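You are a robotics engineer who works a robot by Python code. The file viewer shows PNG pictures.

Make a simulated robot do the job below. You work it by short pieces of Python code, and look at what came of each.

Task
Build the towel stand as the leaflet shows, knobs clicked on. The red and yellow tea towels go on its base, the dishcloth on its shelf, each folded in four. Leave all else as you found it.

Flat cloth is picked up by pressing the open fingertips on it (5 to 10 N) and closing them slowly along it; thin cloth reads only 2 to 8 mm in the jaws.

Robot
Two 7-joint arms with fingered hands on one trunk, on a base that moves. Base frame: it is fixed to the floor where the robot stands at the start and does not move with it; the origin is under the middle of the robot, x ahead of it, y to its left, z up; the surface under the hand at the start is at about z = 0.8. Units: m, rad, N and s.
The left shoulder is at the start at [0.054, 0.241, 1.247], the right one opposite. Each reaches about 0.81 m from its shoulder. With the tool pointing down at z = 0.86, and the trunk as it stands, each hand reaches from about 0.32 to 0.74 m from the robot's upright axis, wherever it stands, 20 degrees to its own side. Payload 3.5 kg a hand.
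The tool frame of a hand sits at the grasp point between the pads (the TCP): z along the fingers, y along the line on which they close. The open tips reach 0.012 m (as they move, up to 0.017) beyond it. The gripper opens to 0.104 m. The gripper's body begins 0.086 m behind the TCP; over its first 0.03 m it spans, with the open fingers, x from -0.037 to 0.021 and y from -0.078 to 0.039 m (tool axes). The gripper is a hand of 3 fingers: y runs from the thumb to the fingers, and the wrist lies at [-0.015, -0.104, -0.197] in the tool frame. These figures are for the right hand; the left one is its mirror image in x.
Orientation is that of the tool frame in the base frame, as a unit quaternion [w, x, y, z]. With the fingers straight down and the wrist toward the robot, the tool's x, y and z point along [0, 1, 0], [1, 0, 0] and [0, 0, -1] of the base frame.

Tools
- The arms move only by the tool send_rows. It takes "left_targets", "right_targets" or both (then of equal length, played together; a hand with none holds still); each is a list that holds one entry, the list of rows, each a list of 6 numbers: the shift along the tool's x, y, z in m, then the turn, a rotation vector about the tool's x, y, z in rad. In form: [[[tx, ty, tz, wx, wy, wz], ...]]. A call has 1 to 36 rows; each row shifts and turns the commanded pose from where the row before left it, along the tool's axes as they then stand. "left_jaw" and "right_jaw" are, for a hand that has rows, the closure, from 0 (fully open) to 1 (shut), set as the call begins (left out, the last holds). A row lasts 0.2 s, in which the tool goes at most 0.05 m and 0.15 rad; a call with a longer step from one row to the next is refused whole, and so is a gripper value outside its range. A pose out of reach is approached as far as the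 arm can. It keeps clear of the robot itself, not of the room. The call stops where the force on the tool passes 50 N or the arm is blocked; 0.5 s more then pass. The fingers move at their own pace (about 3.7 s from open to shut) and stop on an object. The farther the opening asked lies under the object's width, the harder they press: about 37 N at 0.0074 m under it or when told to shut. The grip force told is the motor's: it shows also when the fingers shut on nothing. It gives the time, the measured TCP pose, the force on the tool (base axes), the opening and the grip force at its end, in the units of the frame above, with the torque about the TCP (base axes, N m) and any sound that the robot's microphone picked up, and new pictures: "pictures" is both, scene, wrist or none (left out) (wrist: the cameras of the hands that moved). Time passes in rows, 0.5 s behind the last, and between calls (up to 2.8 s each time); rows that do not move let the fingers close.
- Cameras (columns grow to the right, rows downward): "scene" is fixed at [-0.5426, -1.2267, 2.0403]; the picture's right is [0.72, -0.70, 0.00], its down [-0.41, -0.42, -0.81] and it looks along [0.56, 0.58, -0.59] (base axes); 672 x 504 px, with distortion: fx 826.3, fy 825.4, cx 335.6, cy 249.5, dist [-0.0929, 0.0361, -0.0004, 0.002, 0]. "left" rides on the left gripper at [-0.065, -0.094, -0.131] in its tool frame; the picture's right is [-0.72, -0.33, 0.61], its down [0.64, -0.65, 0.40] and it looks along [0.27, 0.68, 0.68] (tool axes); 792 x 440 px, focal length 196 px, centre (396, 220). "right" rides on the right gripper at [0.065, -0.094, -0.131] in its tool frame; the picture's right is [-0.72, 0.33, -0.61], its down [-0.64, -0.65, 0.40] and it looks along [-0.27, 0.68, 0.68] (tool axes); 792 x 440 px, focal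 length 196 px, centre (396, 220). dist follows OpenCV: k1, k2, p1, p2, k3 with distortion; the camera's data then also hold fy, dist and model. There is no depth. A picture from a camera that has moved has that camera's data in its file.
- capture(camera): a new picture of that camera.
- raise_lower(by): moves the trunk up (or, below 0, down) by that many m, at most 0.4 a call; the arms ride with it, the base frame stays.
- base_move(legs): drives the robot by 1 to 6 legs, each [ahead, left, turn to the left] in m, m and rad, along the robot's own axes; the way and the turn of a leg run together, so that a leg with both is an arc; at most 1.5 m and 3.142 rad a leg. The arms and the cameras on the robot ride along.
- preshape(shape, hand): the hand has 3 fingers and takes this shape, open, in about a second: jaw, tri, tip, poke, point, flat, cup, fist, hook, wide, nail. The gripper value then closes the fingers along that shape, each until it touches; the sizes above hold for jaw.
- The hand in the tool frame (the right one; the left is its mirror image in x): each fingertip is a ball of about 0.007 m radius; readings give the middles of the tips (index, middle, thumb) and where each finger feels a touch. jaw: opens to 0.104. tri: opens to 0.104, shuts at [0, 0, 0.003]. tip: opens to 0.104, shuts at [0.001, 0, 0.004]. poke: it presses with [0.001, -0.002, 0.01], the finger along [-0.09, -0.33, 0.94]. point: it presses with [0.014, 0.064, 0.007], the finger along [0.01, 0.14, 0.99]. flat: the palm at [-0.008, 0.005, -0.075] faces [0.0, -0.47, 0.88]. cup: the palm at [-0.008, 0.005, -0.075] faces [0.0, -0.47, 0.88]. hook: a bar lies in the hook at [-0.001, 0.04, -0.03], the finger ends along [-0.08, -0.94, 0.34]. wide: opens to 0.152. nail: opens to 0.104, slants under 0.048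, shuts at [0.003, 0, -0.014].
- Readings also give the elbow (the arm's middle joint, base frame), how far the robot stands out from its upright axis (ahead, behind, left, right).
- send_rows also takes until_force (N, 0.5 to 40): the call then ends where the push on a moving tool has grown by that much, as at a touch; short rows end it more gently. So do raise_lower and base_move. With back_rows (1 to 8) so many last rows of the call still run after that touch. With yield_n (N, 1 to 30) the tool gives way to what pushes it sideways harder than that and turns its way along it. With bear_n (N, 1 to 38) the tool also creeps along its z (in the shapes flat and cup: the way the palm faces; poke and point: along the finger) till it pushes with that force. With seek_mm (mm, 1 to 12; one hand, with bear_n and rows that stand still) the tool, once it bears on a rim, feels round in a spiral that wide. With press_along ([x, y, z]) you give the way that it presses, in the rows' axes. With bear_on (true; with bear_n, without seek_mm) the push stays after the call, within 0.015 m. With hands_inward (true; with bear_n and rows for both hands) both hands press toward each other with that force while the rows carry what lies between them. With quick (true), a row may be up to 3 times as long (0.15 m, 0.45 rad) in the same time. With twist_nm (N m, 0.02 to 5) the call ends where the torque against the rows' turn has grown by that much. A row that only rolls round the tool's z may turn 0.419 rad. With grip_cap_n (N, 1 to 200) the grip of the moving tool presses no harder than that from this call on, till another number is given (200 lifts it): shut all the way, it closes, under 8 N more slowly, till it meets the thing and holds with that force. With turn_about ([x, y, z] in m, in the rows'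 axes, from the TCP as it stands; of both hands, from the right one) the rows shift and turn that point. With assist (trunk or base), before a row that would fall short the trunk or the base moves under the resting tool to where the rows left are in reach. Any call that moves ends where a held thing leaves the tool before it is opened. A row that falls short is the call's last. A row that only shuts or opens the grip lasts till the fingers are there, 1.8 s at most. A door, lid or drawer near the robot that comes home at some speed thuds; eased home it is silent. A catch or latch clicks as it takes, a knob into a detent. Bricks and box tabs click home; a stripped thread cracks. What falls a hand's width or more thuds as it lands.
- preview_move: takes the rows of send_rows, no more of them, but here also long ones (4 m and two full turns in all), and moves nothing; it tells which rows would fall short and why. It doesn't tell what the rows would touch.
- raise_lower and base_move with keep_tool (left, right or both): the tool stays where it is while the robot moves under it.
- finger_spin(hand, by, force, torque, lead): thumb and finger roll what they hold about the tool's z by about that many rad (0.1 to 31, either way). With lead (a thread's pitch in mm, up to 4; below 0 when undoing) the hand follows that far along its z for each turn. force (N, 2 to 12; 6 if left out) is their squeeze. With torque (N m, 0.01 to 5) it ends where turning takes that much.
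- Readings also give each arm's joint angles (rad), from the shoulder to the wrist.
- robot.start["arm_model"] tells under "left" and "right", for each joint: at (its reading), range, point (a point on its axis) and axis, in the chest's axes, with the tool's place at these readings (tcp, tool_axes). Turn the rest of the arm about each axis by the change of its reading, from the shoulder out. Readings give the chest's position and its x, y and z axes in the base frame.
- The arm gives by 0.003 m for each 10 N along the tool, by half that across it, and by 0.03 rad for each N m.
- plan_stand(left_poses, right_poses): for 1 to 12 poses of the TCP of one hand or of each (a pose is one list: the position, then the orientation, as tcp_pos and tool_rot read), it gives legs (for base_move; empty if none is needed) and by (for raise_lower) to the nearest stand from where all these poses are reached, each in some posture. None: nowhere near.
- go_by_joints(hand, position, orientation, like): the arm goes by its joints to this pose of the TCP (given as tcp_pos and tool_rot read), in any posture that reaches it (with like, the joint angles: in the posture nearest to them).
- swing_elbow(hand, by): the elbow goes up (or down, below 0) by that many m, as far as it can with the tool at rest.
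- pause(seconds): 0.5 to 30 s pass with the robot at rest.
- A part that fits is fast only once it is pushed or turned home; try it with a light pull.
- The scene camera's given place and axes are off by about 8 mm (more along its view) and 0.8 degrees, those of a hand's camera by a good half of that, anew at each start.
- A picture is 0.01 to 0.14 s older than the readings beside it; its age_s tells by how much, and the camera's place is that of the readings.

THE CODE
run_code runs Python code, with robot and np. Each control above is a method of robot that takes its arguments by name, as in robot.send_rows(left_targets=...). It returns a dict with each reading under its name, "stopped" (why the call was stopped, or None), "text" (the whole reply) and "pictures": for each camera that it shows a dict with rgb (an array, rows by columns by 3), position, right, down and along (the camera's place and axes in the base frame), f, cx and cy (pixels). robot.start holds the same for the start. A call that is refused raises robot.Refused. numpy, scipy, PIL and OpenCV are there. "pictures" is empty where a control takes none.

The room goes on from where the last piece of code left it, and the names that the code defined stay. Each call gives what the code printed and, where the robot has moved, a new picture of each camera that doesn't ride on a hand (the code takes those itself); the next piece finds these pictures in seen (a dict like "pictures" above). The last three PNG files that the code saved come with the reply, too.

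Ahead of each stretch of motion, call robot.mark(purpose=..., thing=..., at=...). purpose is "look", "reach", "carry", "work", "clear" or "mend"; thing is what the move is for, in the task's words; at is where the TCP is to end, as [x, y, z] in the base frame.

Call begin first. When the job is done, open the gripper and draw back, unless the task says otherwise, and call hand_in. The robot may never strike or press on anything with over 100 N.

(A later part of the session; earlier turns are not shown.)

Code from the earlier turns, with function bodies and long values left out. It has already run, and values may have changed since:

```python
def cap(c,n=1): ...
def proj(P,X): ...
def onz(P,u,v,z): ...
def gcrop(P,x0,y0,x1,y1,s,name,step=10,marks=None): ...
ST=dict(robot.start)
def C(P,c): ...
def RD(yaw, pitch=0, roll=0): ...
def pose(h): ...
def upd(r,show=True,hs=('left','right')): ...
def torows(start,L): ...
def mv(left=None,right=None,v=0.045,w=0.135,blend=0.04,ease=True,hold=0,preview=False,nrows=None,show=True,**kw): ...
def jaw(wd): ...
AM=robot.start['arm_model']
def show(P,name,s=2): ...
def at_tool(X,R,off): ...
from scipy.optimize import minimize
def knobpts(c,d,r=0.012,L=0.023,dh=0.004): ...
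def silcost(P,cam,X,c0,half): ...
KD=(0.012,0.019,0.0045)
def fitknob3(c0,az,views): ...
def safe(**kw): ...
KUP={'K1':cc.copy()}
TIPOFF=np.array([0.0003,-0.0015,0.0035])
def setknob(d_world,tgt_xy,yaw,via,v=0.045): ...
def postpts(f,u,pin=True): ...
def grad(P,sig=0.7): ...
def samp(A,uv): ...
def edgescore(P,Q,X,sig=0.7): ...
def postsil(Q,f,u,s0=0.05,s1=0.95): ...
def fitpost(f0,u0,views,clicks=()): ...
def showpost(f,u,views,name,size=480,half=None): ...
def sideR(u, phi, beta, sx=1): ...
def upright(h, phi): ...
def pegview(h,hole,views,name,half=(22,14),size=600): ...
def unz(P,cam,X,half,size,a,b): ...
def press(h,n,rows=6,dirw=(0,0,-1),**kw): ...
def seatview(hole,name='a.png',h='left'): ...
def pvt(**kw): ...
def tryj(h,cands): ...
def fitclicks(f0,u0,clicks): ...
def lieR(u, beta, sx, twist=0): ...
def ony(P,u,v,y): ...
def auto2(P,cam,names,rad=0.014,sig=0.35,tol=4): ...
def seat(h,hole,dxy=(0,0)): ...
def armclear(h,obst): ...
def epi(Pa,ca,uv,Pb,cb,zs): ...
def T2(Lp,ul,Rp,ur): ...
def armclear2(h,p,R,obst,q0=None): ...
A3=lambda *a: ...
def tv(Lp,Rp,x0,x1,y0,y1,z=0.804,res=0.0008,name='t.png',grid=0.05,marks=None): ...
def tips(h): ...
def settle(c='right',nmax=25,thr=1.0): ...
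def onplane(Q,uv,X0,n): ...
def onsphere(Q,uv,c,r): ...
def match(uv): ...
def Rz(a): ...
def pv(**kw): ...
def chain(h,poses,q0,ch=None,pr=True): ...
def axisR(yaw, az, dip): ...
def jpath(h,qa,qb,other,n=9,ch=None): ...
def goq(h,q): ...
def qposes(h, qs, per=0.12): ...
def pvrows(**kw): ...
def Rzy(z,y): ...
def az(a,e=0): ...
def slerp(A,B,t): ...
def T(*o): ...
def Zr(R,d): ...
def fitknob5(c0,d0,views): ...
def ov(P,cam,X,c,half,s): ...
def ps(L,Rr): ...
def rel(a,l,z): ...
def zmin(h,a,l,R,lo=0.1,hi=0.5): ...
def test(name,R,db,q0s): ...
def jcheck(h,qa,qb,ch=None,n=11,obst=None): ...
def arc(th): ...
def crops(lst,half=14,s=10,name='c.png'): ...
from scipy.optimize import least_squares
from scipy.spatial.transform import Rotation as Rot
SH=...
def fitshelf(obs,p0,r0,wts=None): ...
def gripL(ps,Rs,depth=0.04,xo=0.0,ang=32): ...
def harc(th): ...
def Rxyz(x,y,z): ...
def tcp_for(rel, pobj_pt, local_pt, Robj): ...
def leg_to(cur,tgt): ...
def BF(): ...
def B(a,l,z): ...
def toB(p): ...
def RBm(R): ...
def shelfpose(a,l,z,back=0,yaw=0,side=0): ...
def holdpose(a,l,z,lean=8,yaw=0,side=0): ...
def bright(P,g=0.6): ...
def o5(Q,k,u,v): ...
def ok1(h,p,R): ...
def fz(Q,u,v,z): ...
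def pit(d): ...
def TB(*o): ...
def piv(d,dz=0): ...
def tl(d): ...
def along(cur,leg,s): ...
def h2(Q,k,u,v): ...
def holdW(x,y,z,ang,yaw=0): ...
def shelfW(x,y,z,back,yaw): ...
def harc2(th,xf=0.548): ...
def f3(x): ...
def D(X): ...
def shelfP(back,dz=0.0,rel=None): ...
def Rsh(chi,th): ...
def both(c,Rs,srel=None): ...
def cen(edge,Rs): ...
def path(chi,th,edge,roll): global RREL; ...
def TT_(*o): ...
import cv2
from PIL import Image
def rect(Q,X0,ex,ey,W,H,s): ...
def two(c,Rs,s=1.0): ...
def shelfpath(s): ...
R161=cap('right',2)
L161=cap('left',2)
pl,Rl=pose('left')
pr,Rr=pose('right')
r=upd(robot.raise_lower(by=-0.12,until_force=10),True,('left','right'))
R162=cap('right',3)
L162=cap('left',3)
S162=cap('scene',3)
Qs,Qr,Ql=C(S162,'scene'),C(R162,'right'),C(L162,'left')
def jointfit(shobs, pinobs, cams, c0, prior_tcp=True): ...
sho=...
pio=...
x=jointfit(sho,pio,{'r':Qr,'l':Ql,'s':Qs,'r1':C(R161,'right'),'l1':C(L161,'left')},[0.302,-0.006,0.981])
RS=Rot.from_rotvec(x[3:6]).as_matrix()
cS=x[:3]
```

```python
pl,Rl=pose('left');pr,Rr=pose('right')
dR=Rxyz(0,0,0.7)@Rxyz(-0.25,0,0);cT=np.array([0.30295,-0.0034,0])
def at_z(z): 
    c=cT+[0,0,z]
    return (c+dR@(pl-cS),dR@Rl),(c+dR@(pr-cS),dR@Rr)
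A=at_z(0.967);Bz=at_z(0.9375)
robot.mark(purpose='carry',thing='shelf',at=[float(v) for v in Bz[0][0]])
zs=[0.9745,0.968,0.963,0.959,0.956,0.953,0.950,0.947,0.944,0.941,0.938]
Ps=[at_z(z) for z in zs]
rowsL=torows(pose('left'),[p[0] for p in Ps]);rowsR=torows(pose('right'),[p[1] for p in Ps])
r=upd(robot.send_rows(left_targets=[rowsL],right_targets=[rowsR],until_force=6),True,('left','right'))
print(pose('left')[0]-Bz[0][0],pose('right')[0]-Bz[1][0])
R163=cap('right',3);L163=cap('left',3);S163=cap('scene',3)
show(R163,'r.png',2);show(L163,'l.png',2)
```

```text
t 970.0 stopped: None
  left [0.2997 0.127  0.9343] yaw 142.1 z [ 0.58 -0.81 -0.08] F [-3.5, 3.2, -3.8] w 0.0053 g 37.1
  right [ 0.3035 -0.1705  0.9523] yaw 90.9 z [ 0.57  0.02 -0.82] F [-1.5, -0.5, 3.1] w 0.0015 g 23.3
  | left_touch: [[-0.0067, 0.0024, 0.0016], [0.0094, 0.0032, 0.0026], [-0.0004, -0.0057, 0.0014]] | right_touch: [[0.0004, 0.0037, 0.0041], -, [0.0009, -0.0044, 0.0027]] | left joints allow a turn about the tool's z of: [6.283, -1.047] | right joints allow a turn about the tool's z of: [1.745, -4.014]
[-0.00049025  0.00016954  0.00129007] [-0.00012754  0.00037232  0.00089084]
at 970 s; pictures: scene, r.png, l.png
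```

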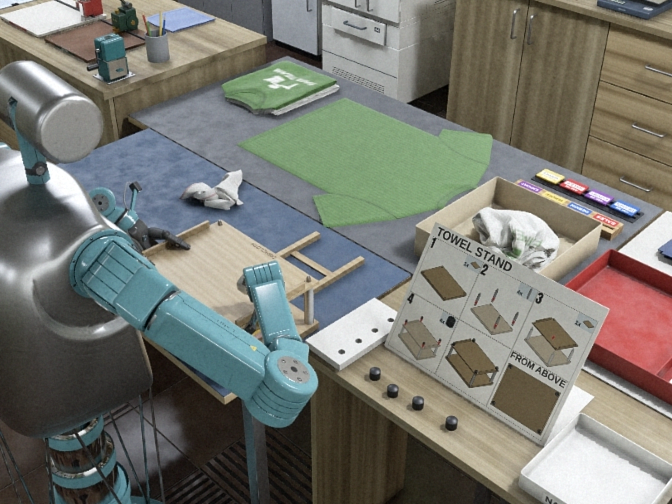

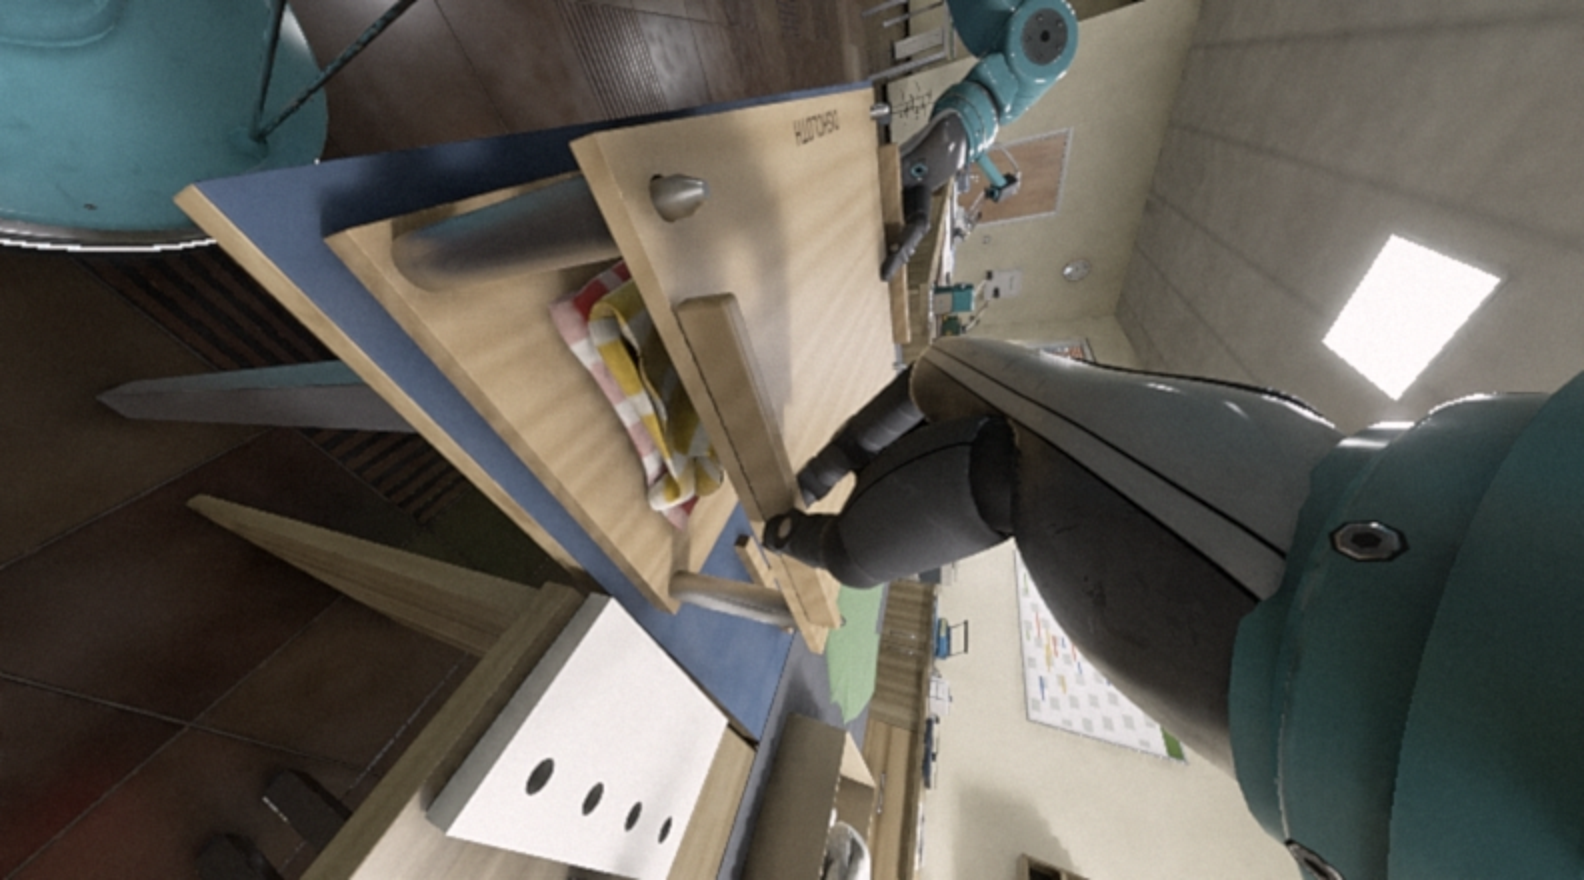

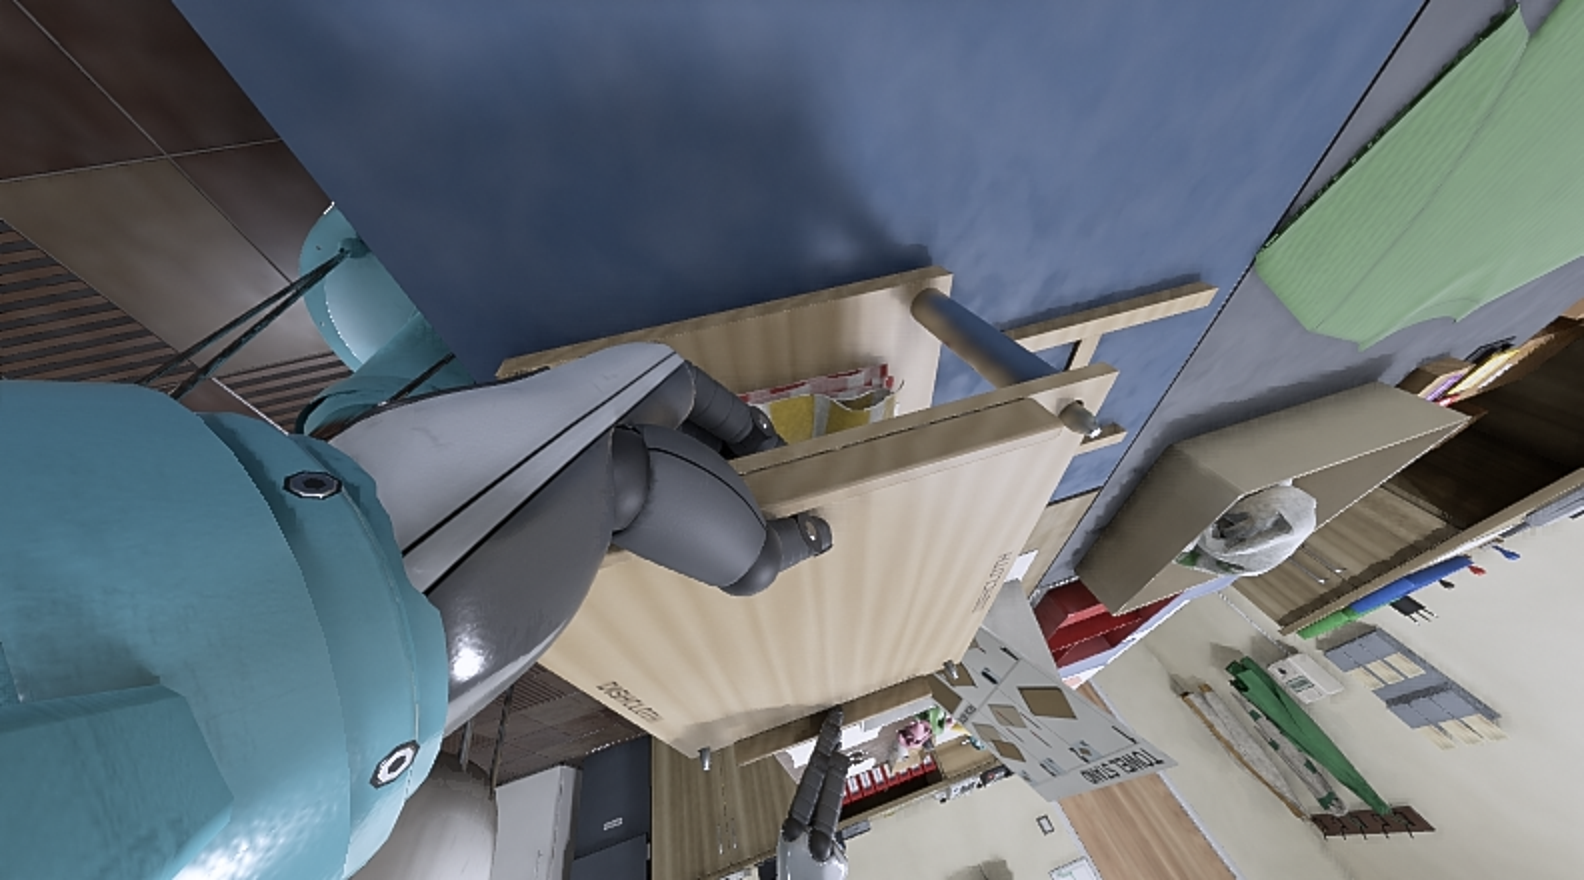

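```python
print(KD,KUP)
PINS={k:np.r_[0.30295,-0.0034,0.937]+Rxyz(0,0,0.59)@SH[k] for k in SH};print(PINS)
```

```text
(0.012, 0.019, 0.0045) {'K1': array([ 0.41775836, -0.3672167 ,  0.80928395]), 'K3': array([ 0.4098784 , -0.4305114 ,  0.80980517]), 'K2': array([ 0.42019547, -0.49032003,  0.808566  ])}
{'NL': array([0.18235251, 0.15111637, 0.937     ]), 'NR': array([ 0.18556011, -0.16036712,  0.937     ]), 'FL': array([0.42033989, 0.15356712, 0.937     ]), 'FR': array([ 0.42354749, -0.15791637,  0.937     ])}
at 970 s; pictures: none, as the robot has not moved
```

```python
KN=[np.array([0.418,-0.367,0.8095]),np.array([0.410,-0.4305,0.8095]),np.array([0.420,-0.490,0.8095]),np.array([0.425,-0.572,0.8095])]
q0=[0.3,0.6,-0.5,1.5,0.6,-0.8,-0.3]
for k in KN:
    for yaw in (0,20,40):
        R=RD(yaw);print('knob',yaw,end=' ');chain('right',[(at_tool(k,R,TIPOFF),R)],q0)
for n,P in PINS.items():
    for yaw in (45,70,90,120):
        R=RD(yaw);print(n,yaw,end=' ');chain('right',[(at_tool(P+[0,0,0.0105],R,TIPOFF),R)],ST['right_joint angles'])
print(AM['right']['range'])
```

```text
knob 0 [ 0.42  -0.367  0.813] [ 0.37  0.54 -0.24  1.48  0.47 -1.01  0.18] 0.0 0.0 elbow [ 0.04 -0.41  1.01] forearm down 1
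knob 20 [ 0.42  -0.367  0.813] [ 0.45  0.66 -0.34  1.36  0.88 -0.93 -0.27] 0.0 0.0 elbow [ 0.05 -0.44  1.04] forearm down 5
knob 40 [ 0.419 -0.366  0.813] [ 0.55  0.63 -0.32  1.17  1.15 -1.05 -0.82] 0.0 0.0 elbow [ 0.07 -0.43  1.04] forearm down 7
knob 0 [ 0.412 -0.431  0.813] [ 0.36  0.67 -0.21  1.39  0.66 -0.93  0.06] 0.0 0.0 elbow [ 0.03 -0.44  1.03] forearm down 4
knob 20 [ 0.412 -0.43   0.813] [ 0.45  0.72 -0.27  1.24  1.05 -0.91 -0.48] 0.0 0.0 elbow [ 0.04 -0.45  1.05] forearm down 8
knob 40 [ 0.411 -0.43   0.813] [ 0.57  0.66 -0.21  1.01  1.23 -1.11 -1.04] 0.0 0.0 elbow [ 0.07 -0.44  1.06] forearm down 9
knob 0 [ 0.422 -0.49   0.813] [ 0.46  0.73 -0.22  1.17  0.85 -0.85 -0.15] 0.0 0.0 elbow [ 0.04 -0.46  1.05] forearm down 9
knob 20 [ 0.422 -0.49   0.813] [ 0.57  0.71 -0.19  0.96  1.15 -0.96 -0.77] 0.0 0.0 elbow [ 0.07 -0.45  1.06] forearm down 11
knob 40 [ 0.421 -0.489  0.813] [ 0.8   0.63 -0.13  0.57  1.21 -1.17 -1.36] 0.0 0.0 elbow [ 0.12 -0.43  1.09] forearm down 16
knob 0 [ 0.426 -0.572  0.813] [ 0.67  0.73 -0.16  0.72  1.06 -0.83 -0.6 ] 0.0 0.0 elbow [ 0.09 -0.46  1.08] forearm down 14
knob 20 [ 0.427 -0.572  0.813] [ 0.98  0.66 -0.01  0.2   1.1  -0.97 -1.35] 0.0061 0.013 elbow [ 0.14 -0.44  1.13] forearm down 25
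knob 40 [ 0.426 -0.571  0.813] [ 1.    0.67  0.01  0.2   1.09 -1.15 -1.64] 0.028 0.064 elbow [ 0.14 -0.45  1.13] forearm down 24
NL 45 [0.184 0.152 0.951] [ 0.54 -0.23 -1.17  1.87  0.05 -1.66  0.49] 0.0 0.0 elbow [ 0.07 -0.17  1.  ] forearm down -32
NL 70 [0.183 0.152 0.951] [ 0.74 -0.11 -1.18  1.84  0.5  -1.48  0.23] 0.0 0.0 elbow [ 0.12 -0.2   1.03] forearm down -26
NL 90 [0.183 0.153 0.951] [ 0.9  -0.06 -1.23  1.74  0.85 -1.33 -0.06] 0.0 0.0 elbow [ 0.16 -0.21  1.06] forearm down -19
NL 120 [0.182 0.153 0.951] [ 1.02 -0.12 -1.24  1.49  1.28 -1.35 -0.68] 0.0 0.0 elbow [ 0.18 -0.2   1.09] forearm down -13
NR 45 [ 0.187 -0.16   0.951] [ 1.59  1.04 -2.04  2.48  0.6  -0.84  0.99] 0.0199 0.037 elbow [ 0.11 -0.51  1.23] forearm down 19
NR 70 [ 0.186 -0.159  0.951] [ 0.65  1.06 -0.94  2.45  1.09 -1.06 -0.03] 0.0 0.0 elbow [ 0.04 -0.51  1.12] forearm down -5
NR 90 [ 0.186 -0.159  0.951] [ 0.77  1.02 -0.99  2.32  1.4  -1.11 -0.49] 0.0 0.0 elbow [ 0.06 -0.5   1.13] forearm down -4
NR 120 [ 0.185 -0.159  0.951] [ 0.87  0.87 -1.02  2.13  1.66 -1.39 -1.02] 0.0 0.0 elbow [ 0.1  -0.47  1.12] forearm down -7
FL 45 [0.422 0.154 0.951] [ 1.13 -0.29 -1.02  0.91  0.6  -1.09  0.22] 0.0 0.0 elbow [ 0.19 -0.15  1.13] forearm down -4
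FL 70 [0.421 0.155 0.951] [ 1.23 -0.33 -0.99  0.65  1.03 -1.03 -0.47] 0.0 0.0 elbow [ 0.2  -0.14  1.15] forearm down 1
FL 90 [0.421 0.155 0.951] [ 1.44 -0.37 -1.56  0.36  1.97 -0.99 -1.03] 0.0114 0.026 elbow [ 0.2  -0.12  1.2 ] forearm down 10
FL 120 [0.42  0.155 0.951] [ 1.46 -0.37 -1.57  0.33  2.08 -1.23 -1.53] 0.0448 0.109 elbow [ 0.2  -0.12  1.2 ] forearm down 9
FR 45 [ 0.425 -0.157  0.951] [ 0.96  0.61 -0.89  1.63  1.03 -1.15 -0.02] 0.0 0.0 elbow [ 0.15 -0.41  1.1 ] forearm down -10
FR 70 [ 0.424 -0.157  0.951] [ 1.04  0.57 -0.91  1.41  1.38 -1.21 -0.64] 0.0 0.0 elbow [ 0.16 -0.4   1.12] forearm down -7
FR 90 [ 0.424 -0.156  0.951] [ 1.1   0.46 -0.88  1.18  1.51 -1.41 -1.08] 0.0 0.0 elbow [ 0.18 -0.37  1.12] forearm down -5
FR 120 [ 0.423 -0.156  0.951] [ 1.24  0.23 -0.86  0.72  1.49 -1.74 -1.7 ] 0.0 0.0 elbow [ 0.22 -0.31  1.15] forearm down 1
[[-1.15192, 2.96706], [-0.40143, 2.56563], [-2.56563, 2.56563], [0.03491, 2.51327], [-2.86234, 2.86234], [-2.00713, 2.00713], [-3.00197, 3.00197]]
at 970 s; pictures: none, as the robot has not moved
```

```python
pl,Rl=pose('left');pr,Rr=pose('right')
R1k=RD(35);ph=at_tool(KN[0],R1k,TIPOFF)+[0,0,0.045]
WL=[(pl-Rl[:,2]*0.07,Rl),(pl-Rl[:,2]*0.13+[0.01,0.01,0.005],Rl),(np.array([0.26,0.30,0.97]),Rl),(np.array([0.27,0.32,0.975]),Rl)]
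WR=[(pr+[0,-0.005,0.04],Rr),(np.array([0.34,-0.26,0.99]),RD(70,0,-20)),(np.array([0.41,-0.355,0.92]),RD(42,0,-3)),(ph,R1k)]
print(pv(left=WL,right=WR,v=0.035,w=0.11))
robot.mark(purpose='clear',thing='shelf',at=[float(v) for v in WL[-1][0]])
r=upd(robot.send_rows(left_targets=[[[0.]*6]],right_targets=[[[0.]*6]],left_jaw=jaw(0.052),right_jaw=jaw(0.04)),True,('left','right'))
print(r['left_fingertips'],r['right_fingertips'])
pl,Rl=pose('left');print([f3(pl+Rl@np.array(t)) for t in r['left_fingertips']])
```

```text
OK
t 972.7 stopped: None
  left [0.2995 0.1274 0.9344] yaw 145.3 z [ 0.58 -0.81 -0.09] F [-3.6, 2.5, -4.3] w 0.0515 g 0.0
  right [ 0.3032 -0.1704  0.9511] yaw 90.8 z [ 0.57  0.02 -0.82] F [-1.2, 0.2, 1.7] w 0.0414 g 0.1
  | left_mean force: [-3.56, 2.53, -4.79] | right_mean force: [-1.7, -0.24, 2.88] | right_touch: [[0.0029, 0.0287, 0.0112], -, -] | left joints allow a turn about the tool's z of: [6.283, -1.047] | right joints allow a turn about the tool's z of: [1.745, -4.014]
[[-0.006, 0.0329, 0.0043], [0.011, 0.0327, 0.0038], [0.0003, -0.0338, 0.0039]] [[0.0004, 0.0267, 0.0036], [-0.0096, -0.0043, -0.0471], [0.0006, -0.0276, 0.0035]]
[[0.304, 0.129, 0.901], [0.29, 0.12, 0.902], [0.304, 0.122, 0.968]]
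at 973 s; pictures: scene
```

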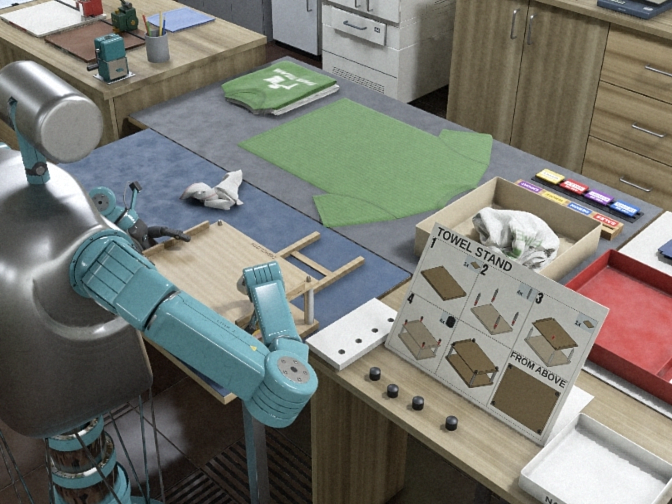

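```python
robot.mark(purpose='reach',thing='knob',at=[float(v) for v in ph])
r=safe(left=WL,right=WR,v=0.035,w=0.11,blend=0.025)
R164=cap('right',3);L164=cap('left',3);S164=cap('scene',3)
show(R164,'r.png',2);show(L164,'l.png',2);print(r['right_joint angles'],r['left_joint angles'])
```

```text
t 976.7 stopped: None
  left [0.2698 0.3196 0.9723] yaw 136.0 z [ 0.58 -0.81 -0.07] F [-3.2, 2.7, -4.0] w 0.0515 g 0.0
  right [ 0.4204 -0.3659  0.8586] yaw 35.4 z [ 0.   -0.01 -1.  ] F [-0.2, 0.5, 0.2] w 0.0409 g 0.0
  | left joints allow a turn about the tool's z of: [4.538, -1.92] | right joints allow a turn about the tool's z of: [2.967, -0.873]
[0.752, 0.923, -0.831, 1.358, 1.367, -0.826, -0.469] [-0.314, 0.719, 0.487, 1.997, 1.552, -1.323, 2.143]
at 977 s; pictures: scene, r.png, l.png
```

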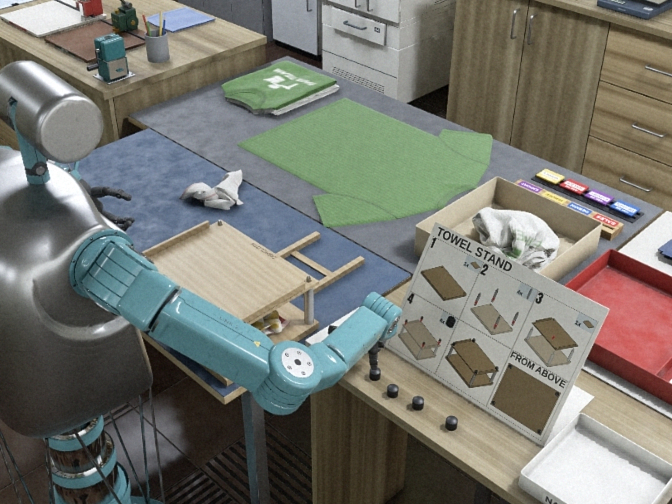

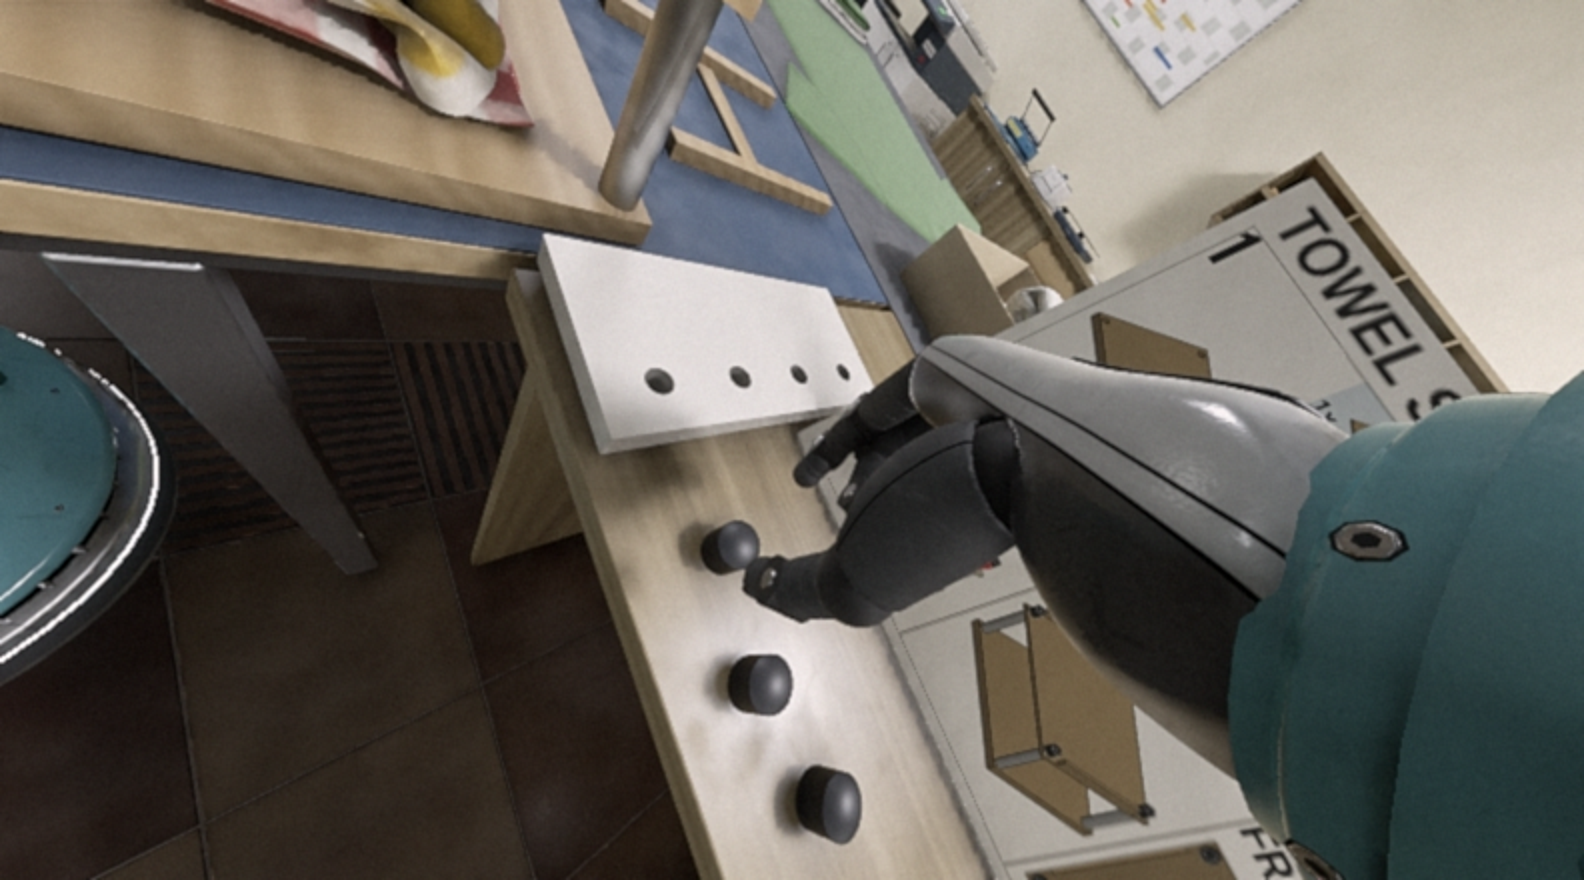

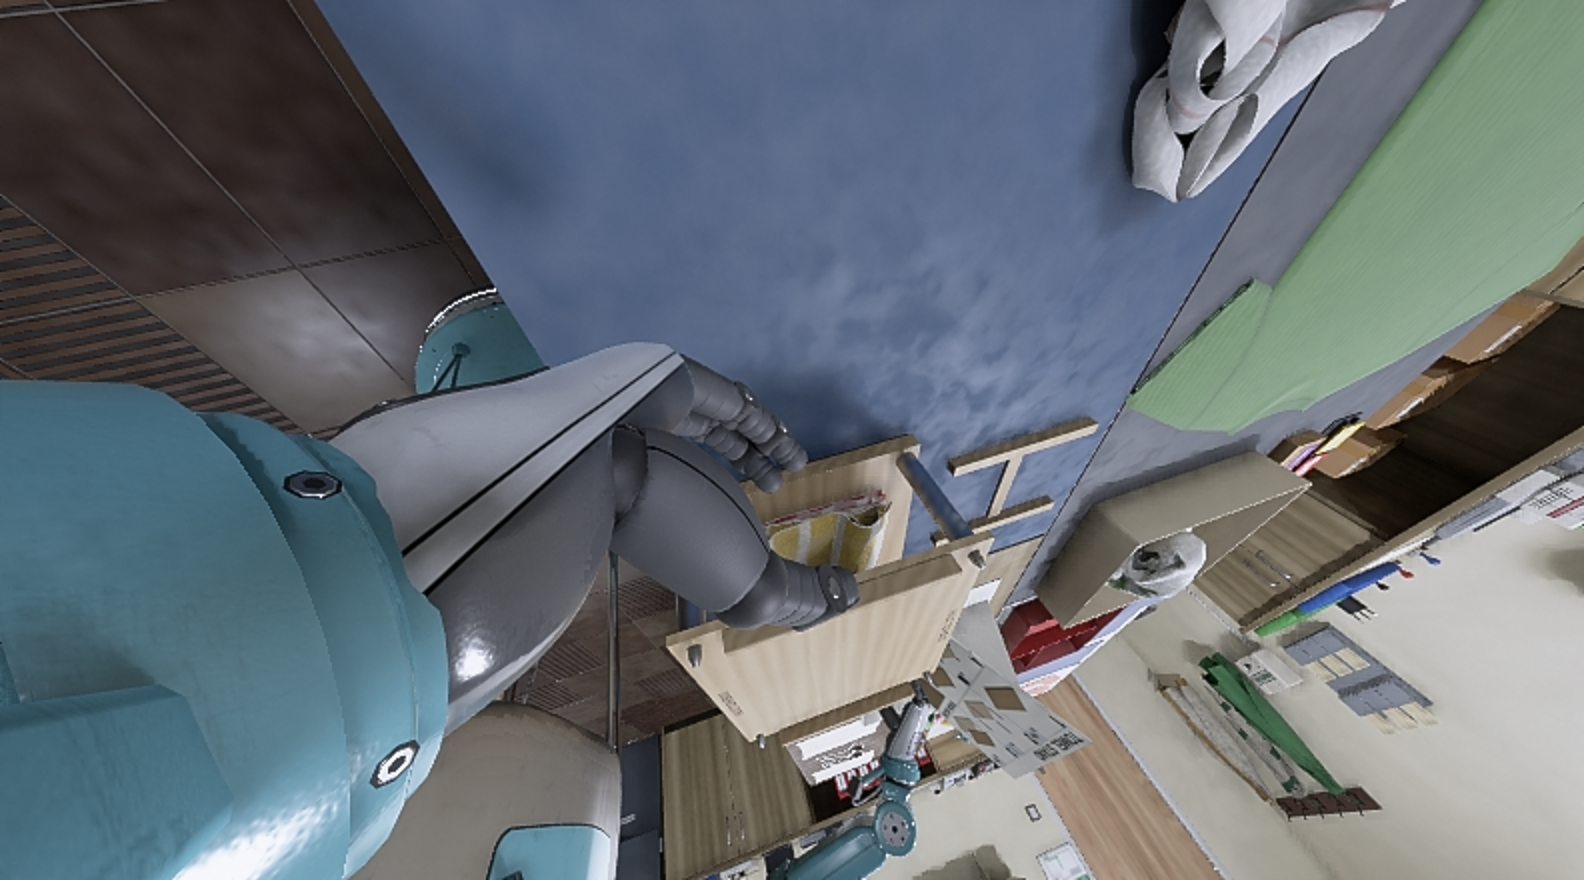

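```python
def kfit(P,cam,c0,half=22,zfree=False):
    c0=np.array(c0,float)
    def f(x): return silcost(P,cam,knobpts(c0+np.r_[x,0]*.001,[0,0,1],*KD),c0,half)
    s=minimize(f,np.zeros(2),method='Nelder-Mead',options=dict(initial_simplex=np.array([[0,0],[1.5,0],[0,1.5]]),xatol=.03,fatol=1e-5))
    return c0+np.r_[s.x,0]*.001
def kov(lst,half=24,s=8,name='a.png'):
    ims=[]
    for P,cam,c in lst:
        Q=C(P,cam);uv=np.array([np.array(proj(Q,X)[0]).ravel()[:2] for X in knobpts(c,[0,0,1],*KD)])
        u,v=uv.mean(0);x0,y0=int(u)-half,int(v)-half
        a=np.array(Image.fromarray(bright(P)['rgb'] if False else P['rgb']).crop((x0,y0,x0+2*half,y0+2*half)).resize((2*half*s,2*half*s),Image.BICUBIC))
        a=(255*(a/255.)**0.6).astype(np.uint8).copy()
        hl=cv2.convexHull(((uv-[x0,y0]+0.5)*s).astype(np.int32));cv2.polylines(a,[hl],True,(255,0,0),1);ims.append(a)
    Image.fromarray(np.hstack(ims)).save(name)
KF=[kfit(R164,'right',k) for k in KN[:3]]
for a,b in zip(KN,KF): print(a,b)
kov([(R164,'right',k) for k in KF])
```

```text
[ 0.418  -0.367   0.8095] [ 0.4161262  -0.36755026  0.8095    ]
[ 0.41   -0.4305  0.8095] [ 0.40557915 -0.42795572  0.8095    ]
[ 0.42   -0.49    0.8095] [ 0.41657694 -0.48695099  0.8095    ]
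at 977 s; pictures: a.png
```

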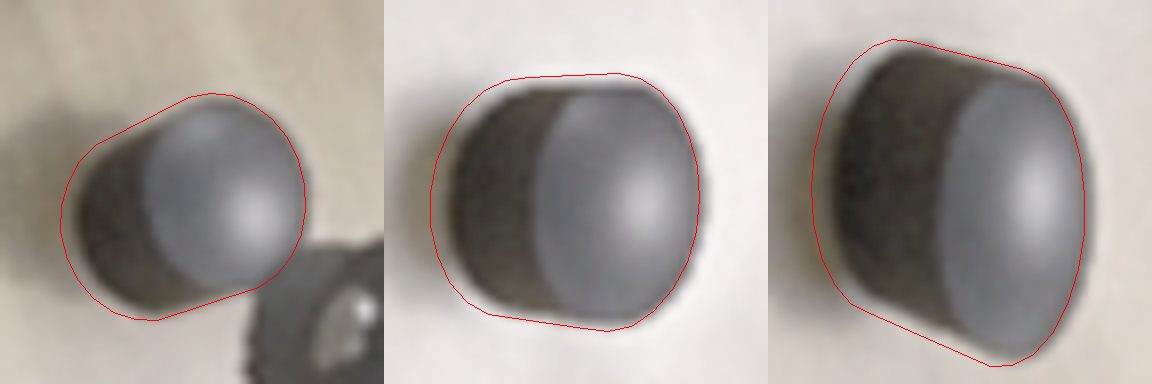

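```python
from scipy.ndimage import map_coordinates,gaussian_filter
def edgecost(P,cam,X,skip=None):
    Q=C(P,cam);uv=proj(Q,X)[0]
    key=('g',id(P))
    if key not in silcost.c: silcost.c[key]=gaussian_filter(np.log(P['rgb'].astype(float).mean(2)+12),0.5)
    g=silcost.c[key]
    hl=cv2.convexHull(uv.astype(np.float32))[:,0,:].astype(float);hl=np.vstack([hl,hl[:1]])
    d=np.linalg.norm(np.diff(hl,axis=0),axis=1);T=np.r_[0,np.cumsum(d)];t=(np.arange(80)+.5)/80*T[-1]
    p=np.c_[np.interp(t,T,hl[:,0]),np.interp(t,T,hl[:,1])]
    tg=np.roll(p,-1,0)-np.roll(p,1,0);n=np.c_[tg[:,1],-tg[:,0]];n/=np.linalg.norm(n,axis=1)[:,None]
    n*=np.sign(((p-p.mean(0))*n).sum())
    a=map_coordinates(g,(p+n*0.9).T[::-1],order=1);b=map_coordinates(g,(p-n*0.9).T[::-1],order=1)
    return -np.mean(np.clip(a-b,-0.1,0.8))
def kp(xy,zb,dims): return knobpts([xy[0],xy[1],zb+dims[1]/2],[0,0,1],*dims)
def f(x):
    dims=(0.011+x[6]*.001,0.018+x[7]*.001,0.0045+x[8]*.001)
    return sum(edgecost(R164,'right',kp(KN[i][:2]+x[2*i:2*i+2]*.001,0.800,dims)) for i in range(3))
x0=np.array([-1,0,-3,2,-2,2,0,0,0.])
s=minimize(f,x0,method='Powell',options=dict(xtol=.02,ftol=1e-4));s=minimize(f,s.x,method='Nelder-Mead',options=dict(initial_simplex=np.vstack([s.x,s.x+np.eye(9)*0.7]),maxfev=2500))
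print(s.x,s.fun)
KD=(0.011+s.x[6]*.001,0.018+s.x[7]*.001,0.0045+s.x[8]*.001)
KF=[np.r_[KN[i][:2]+s.x[2*i:2*i+2]*.001,0.8+KD[1]/2] for i in range(3)];print(KD,KF)
kov([(R164,'right',k) for k in KF])
```

```text
[-0.38428967 -1.02201859 -2.9214197   1.42325886 -1.52619571  1.36153729  0.51685553  0.4399695   1.7932241 ] -1.977457516626393
(np.float64(0.011516855528277508), np.float64(0.018439969500773794), np.float64(0.006293224102766521)) [array([ 0.41761571, -0.36802202,  0.80921998]), array([ 0.40707858, -0.42907674,  0.80921998]), array([ 0.4184738 , -0.48863846,  0.80921998])]
at 977 s; pictures: a.png
```

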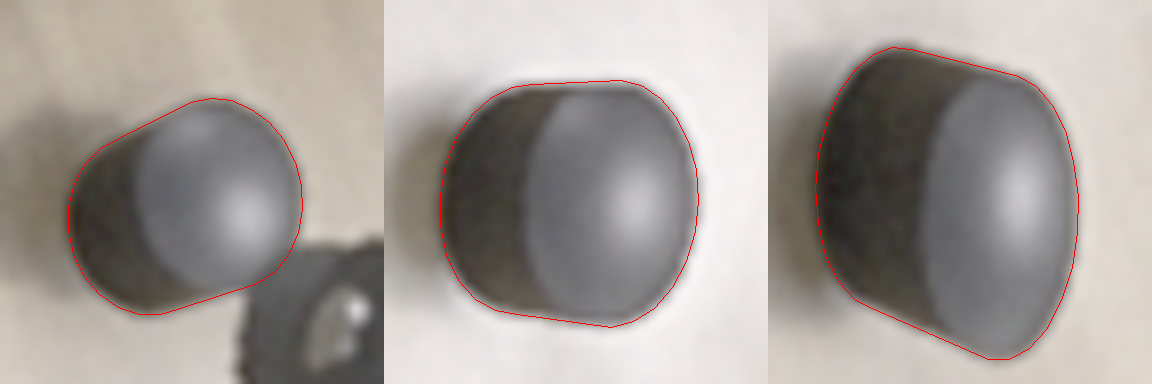

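```python
def kgrab(c,R,capn=8):
    pg=at_tool([c[0],c[1],0.8115],R,TIPOFF)
    robot.mark(purpose='reach',thing='knob',at=[float(v) for v in pg])
    r=mv(right=[(pg,R)],v=0.016)
    r=upd(robot.send_rows(right_targets=[[[0.]*6]],right_jaw=1.0,grip_cap_n=capn),True,('right',))
    print(r['right_fingertips'])
    return r
r=kgrab([0.4177,-0.3677],R1k)
R165=cap('right',3);gcrop(R165,350,210,440,310,9,'a.png',10)
```

```text
t 978.3 stopped: None
  right [ 0.419  -0.3673  0.815 ] yaw 35.0 z [-0.    0.01 -1.  ] F [-0.7, 0.1, 0.8] w 0.0409 g 0.1
  | right joints allow a turn about the tool's z of: [2.618, -0.698]
t 980.2 stopped: None
  right [ 0.419  -0.3672  0.815 ] yaw 34.9 z [-0.    0.01 -1.  ] F [-0.5, 0.0, 0.6] w 0.0202 g 7.9
  | left_mean force: [-3.21, 2.68, -4.09] | right_mean force: [-0.68, 0.19, 0.67] | right_touch: [[-0.0005, 0.0128, 0.0035], -, [0.001, -0.0104, 0.0007]] | right joints allow a turn about the tool's z of: [2.618, -0.698]
[[0.0007, 0.0168, 0.0036], [-0.0076, -0.0032, -0.0533], [-0.0004, -0.0155, 0.0024]]
at 980 s; pictures: scene, a.png
```

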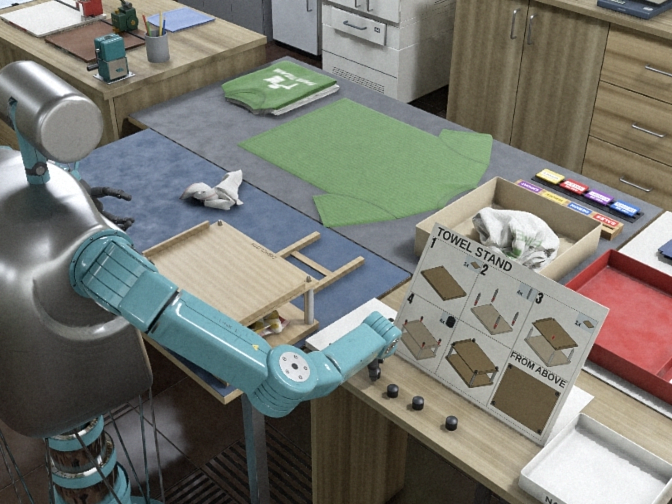

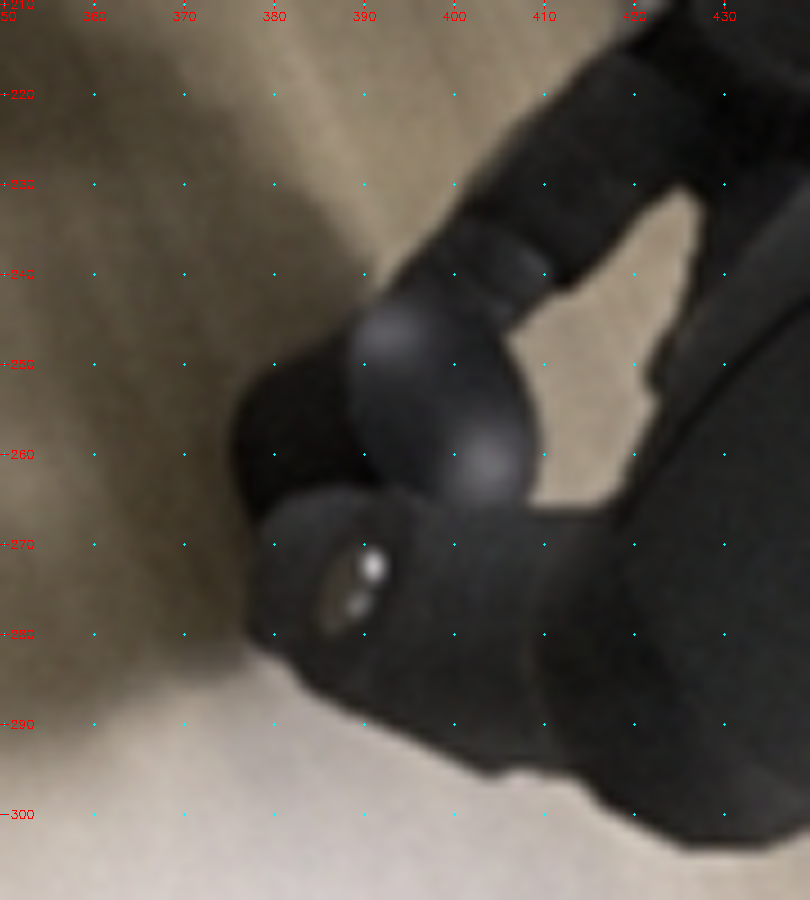

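```python
pr,Rr=pose('right')
KB=np.array([0.0002,0.0008,0.015])   # knob bottom centre in tool
kov([(R165,'right',pr+Rr@KB+[0,0,KD[1]/2])],half=30,s=10,name='b.png')
Rp=RD(72);pp=at_tool(PINS['FR']+[0,0,0.015+0.010],Rp,KB)
W=[(pr+[0,0,0.05],Rr),(np.array([0.418,-0.32,0.965]),RD(48)),(np.array([0.422,-0.21,0.995]),RD(66)),(pp+[0,0,0.008],Rp),(pp,Rp)]
robot.mark(purpose='carry',thing='knob',at=[float(v) for v in pp])
r=safe(right=W,v=0.035,blend=0.02,grip_cap_n=14)
R166=cap('right',3);L166=cap('left',3);S166=cap('scene',3)
gcrop(R166,330,210,440,320,9,'a.png',10);gcrop(S166,280,250,335,310,14,'s.png',5)
```

```text
t 983.1 stopped: None
  right [ 0.4231 -0.1584  0.9764] yaw 71.6 z [ 0. -0. -1.] F [-0.5, 0.2, 0.0] w 0.0198 g 13.9
  | right_touch: [[0.0002, 0.0121, 0.0035], -, [0.0008, -0.0105, 0.0014]] | right joints allow a turn about the tool's z of: [3.491, -1.047]
at 983 s; pictures: scene, b.png, a.png, s.png
```

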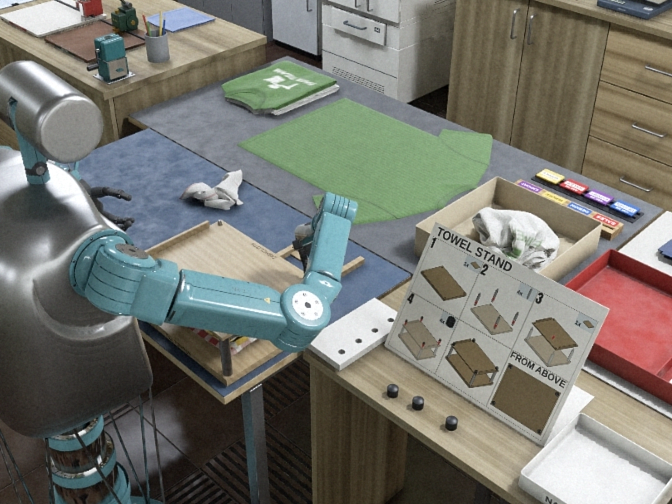

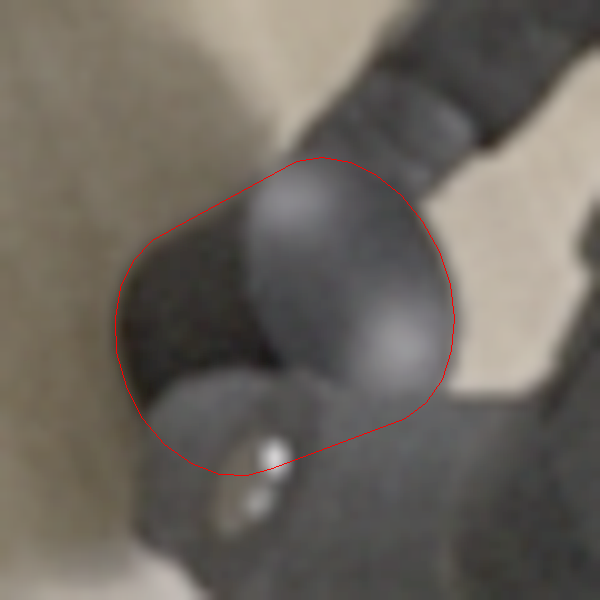

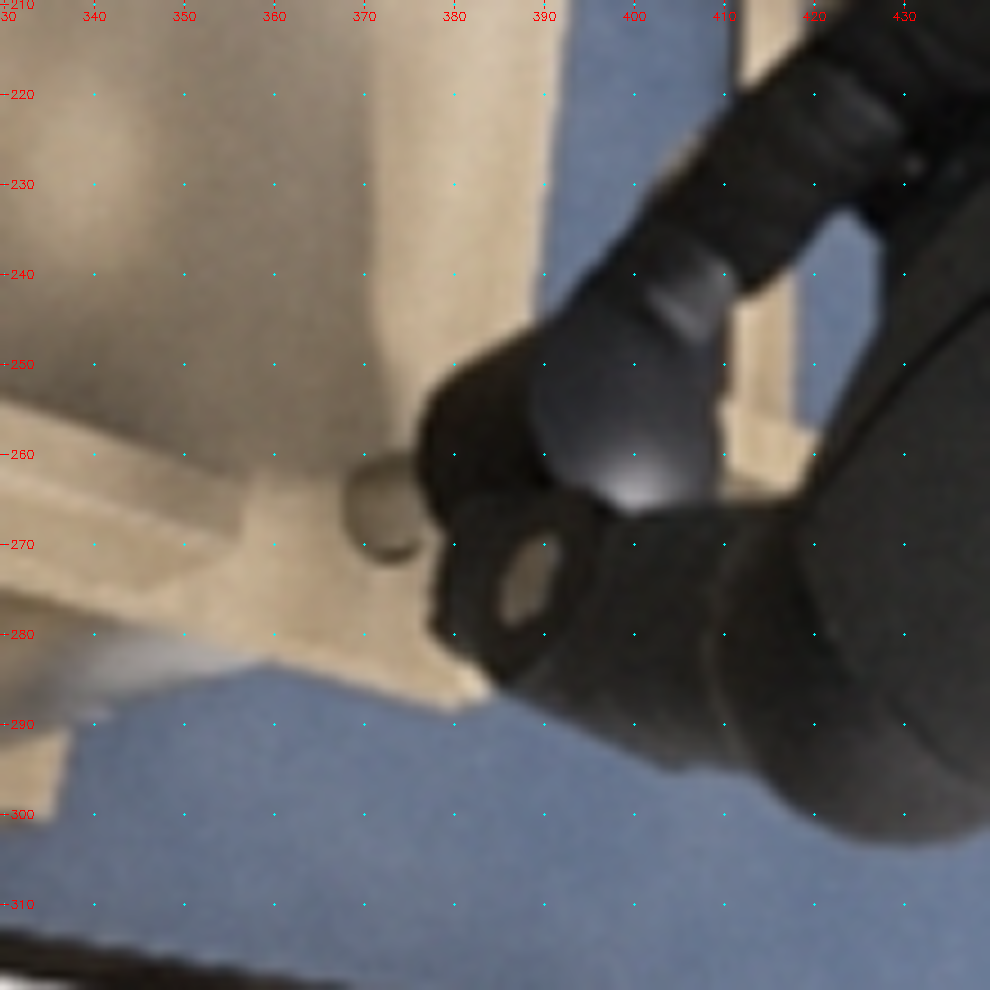

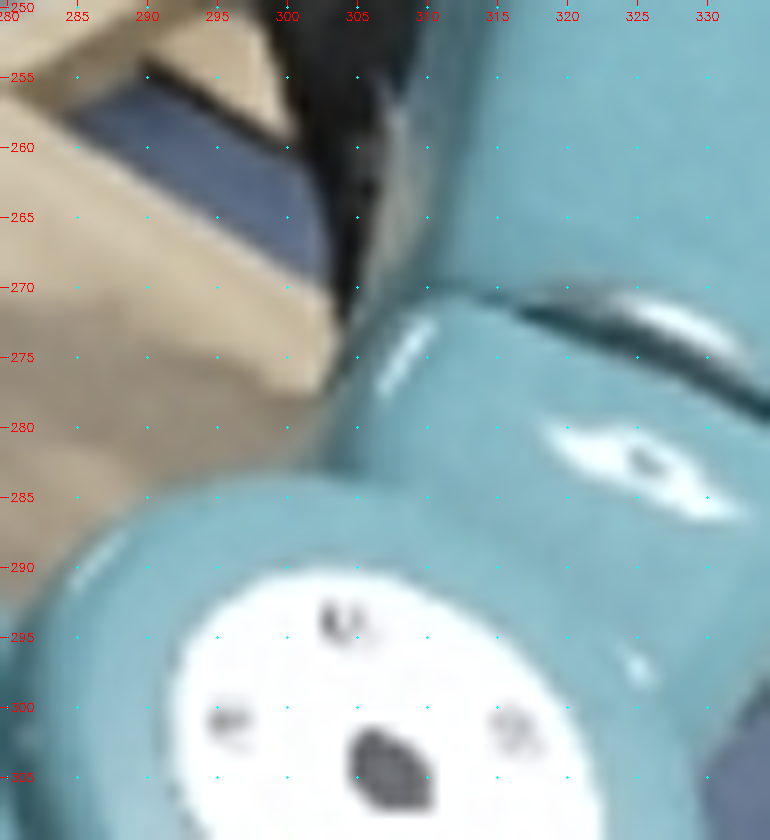

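```python
Qr,Ql=C(R166,'right'),C(L166,'left')
pr,Rr=pose('right');kb=pr+Rr@KB;print('knob bottom',kb)
for z in (0.937,0.939,0.941): print(z,onz(Qr,372.2,266.3,z),onz(Qr,381,288.3,z-0.006))
for k in PINS: print(k,proj(Ql,PINS[k])[0],proj(Qr,PINS[k])[0])
u,v=proj(Ql,PINS['FR'])[0][0]
gcrop(L166,int(u)-20,int(v)-15,int(u)+25,int(v)+35,18,'b.png',5)
show(R166,'r.png',2)
```

```text
knob bottom [ 0.42321741 -0.15761701  0.96139823]
0.937 [ 0.42404926 -0.15619506  0.937     ] [ 0.44147304 -0.17252534  0.931     ]
0.939 [ 0.4229355  -0.15703755  0.939     ] [ 0.44019428 -0.17314687  0.933     ]
0.941 [ 0.42182174 -0.15788005  0.941     ] [ 0.43891551 -0.1737684   0.935     ]
NL [[346.07320777 321.07210404]] [[252.52636068 -15.8579446 ]]
NR [[378.80619785 365.57855853]] [[-123.39605836  102.40458635]]
FL [[485.13649204 274.05857796]] [[396.4781642  107.80213641]]
FR [[461.60623305 334.20588954]] [[371.49852919 267.81746384]]
at 983 s; pictures: b.png, r.png
```

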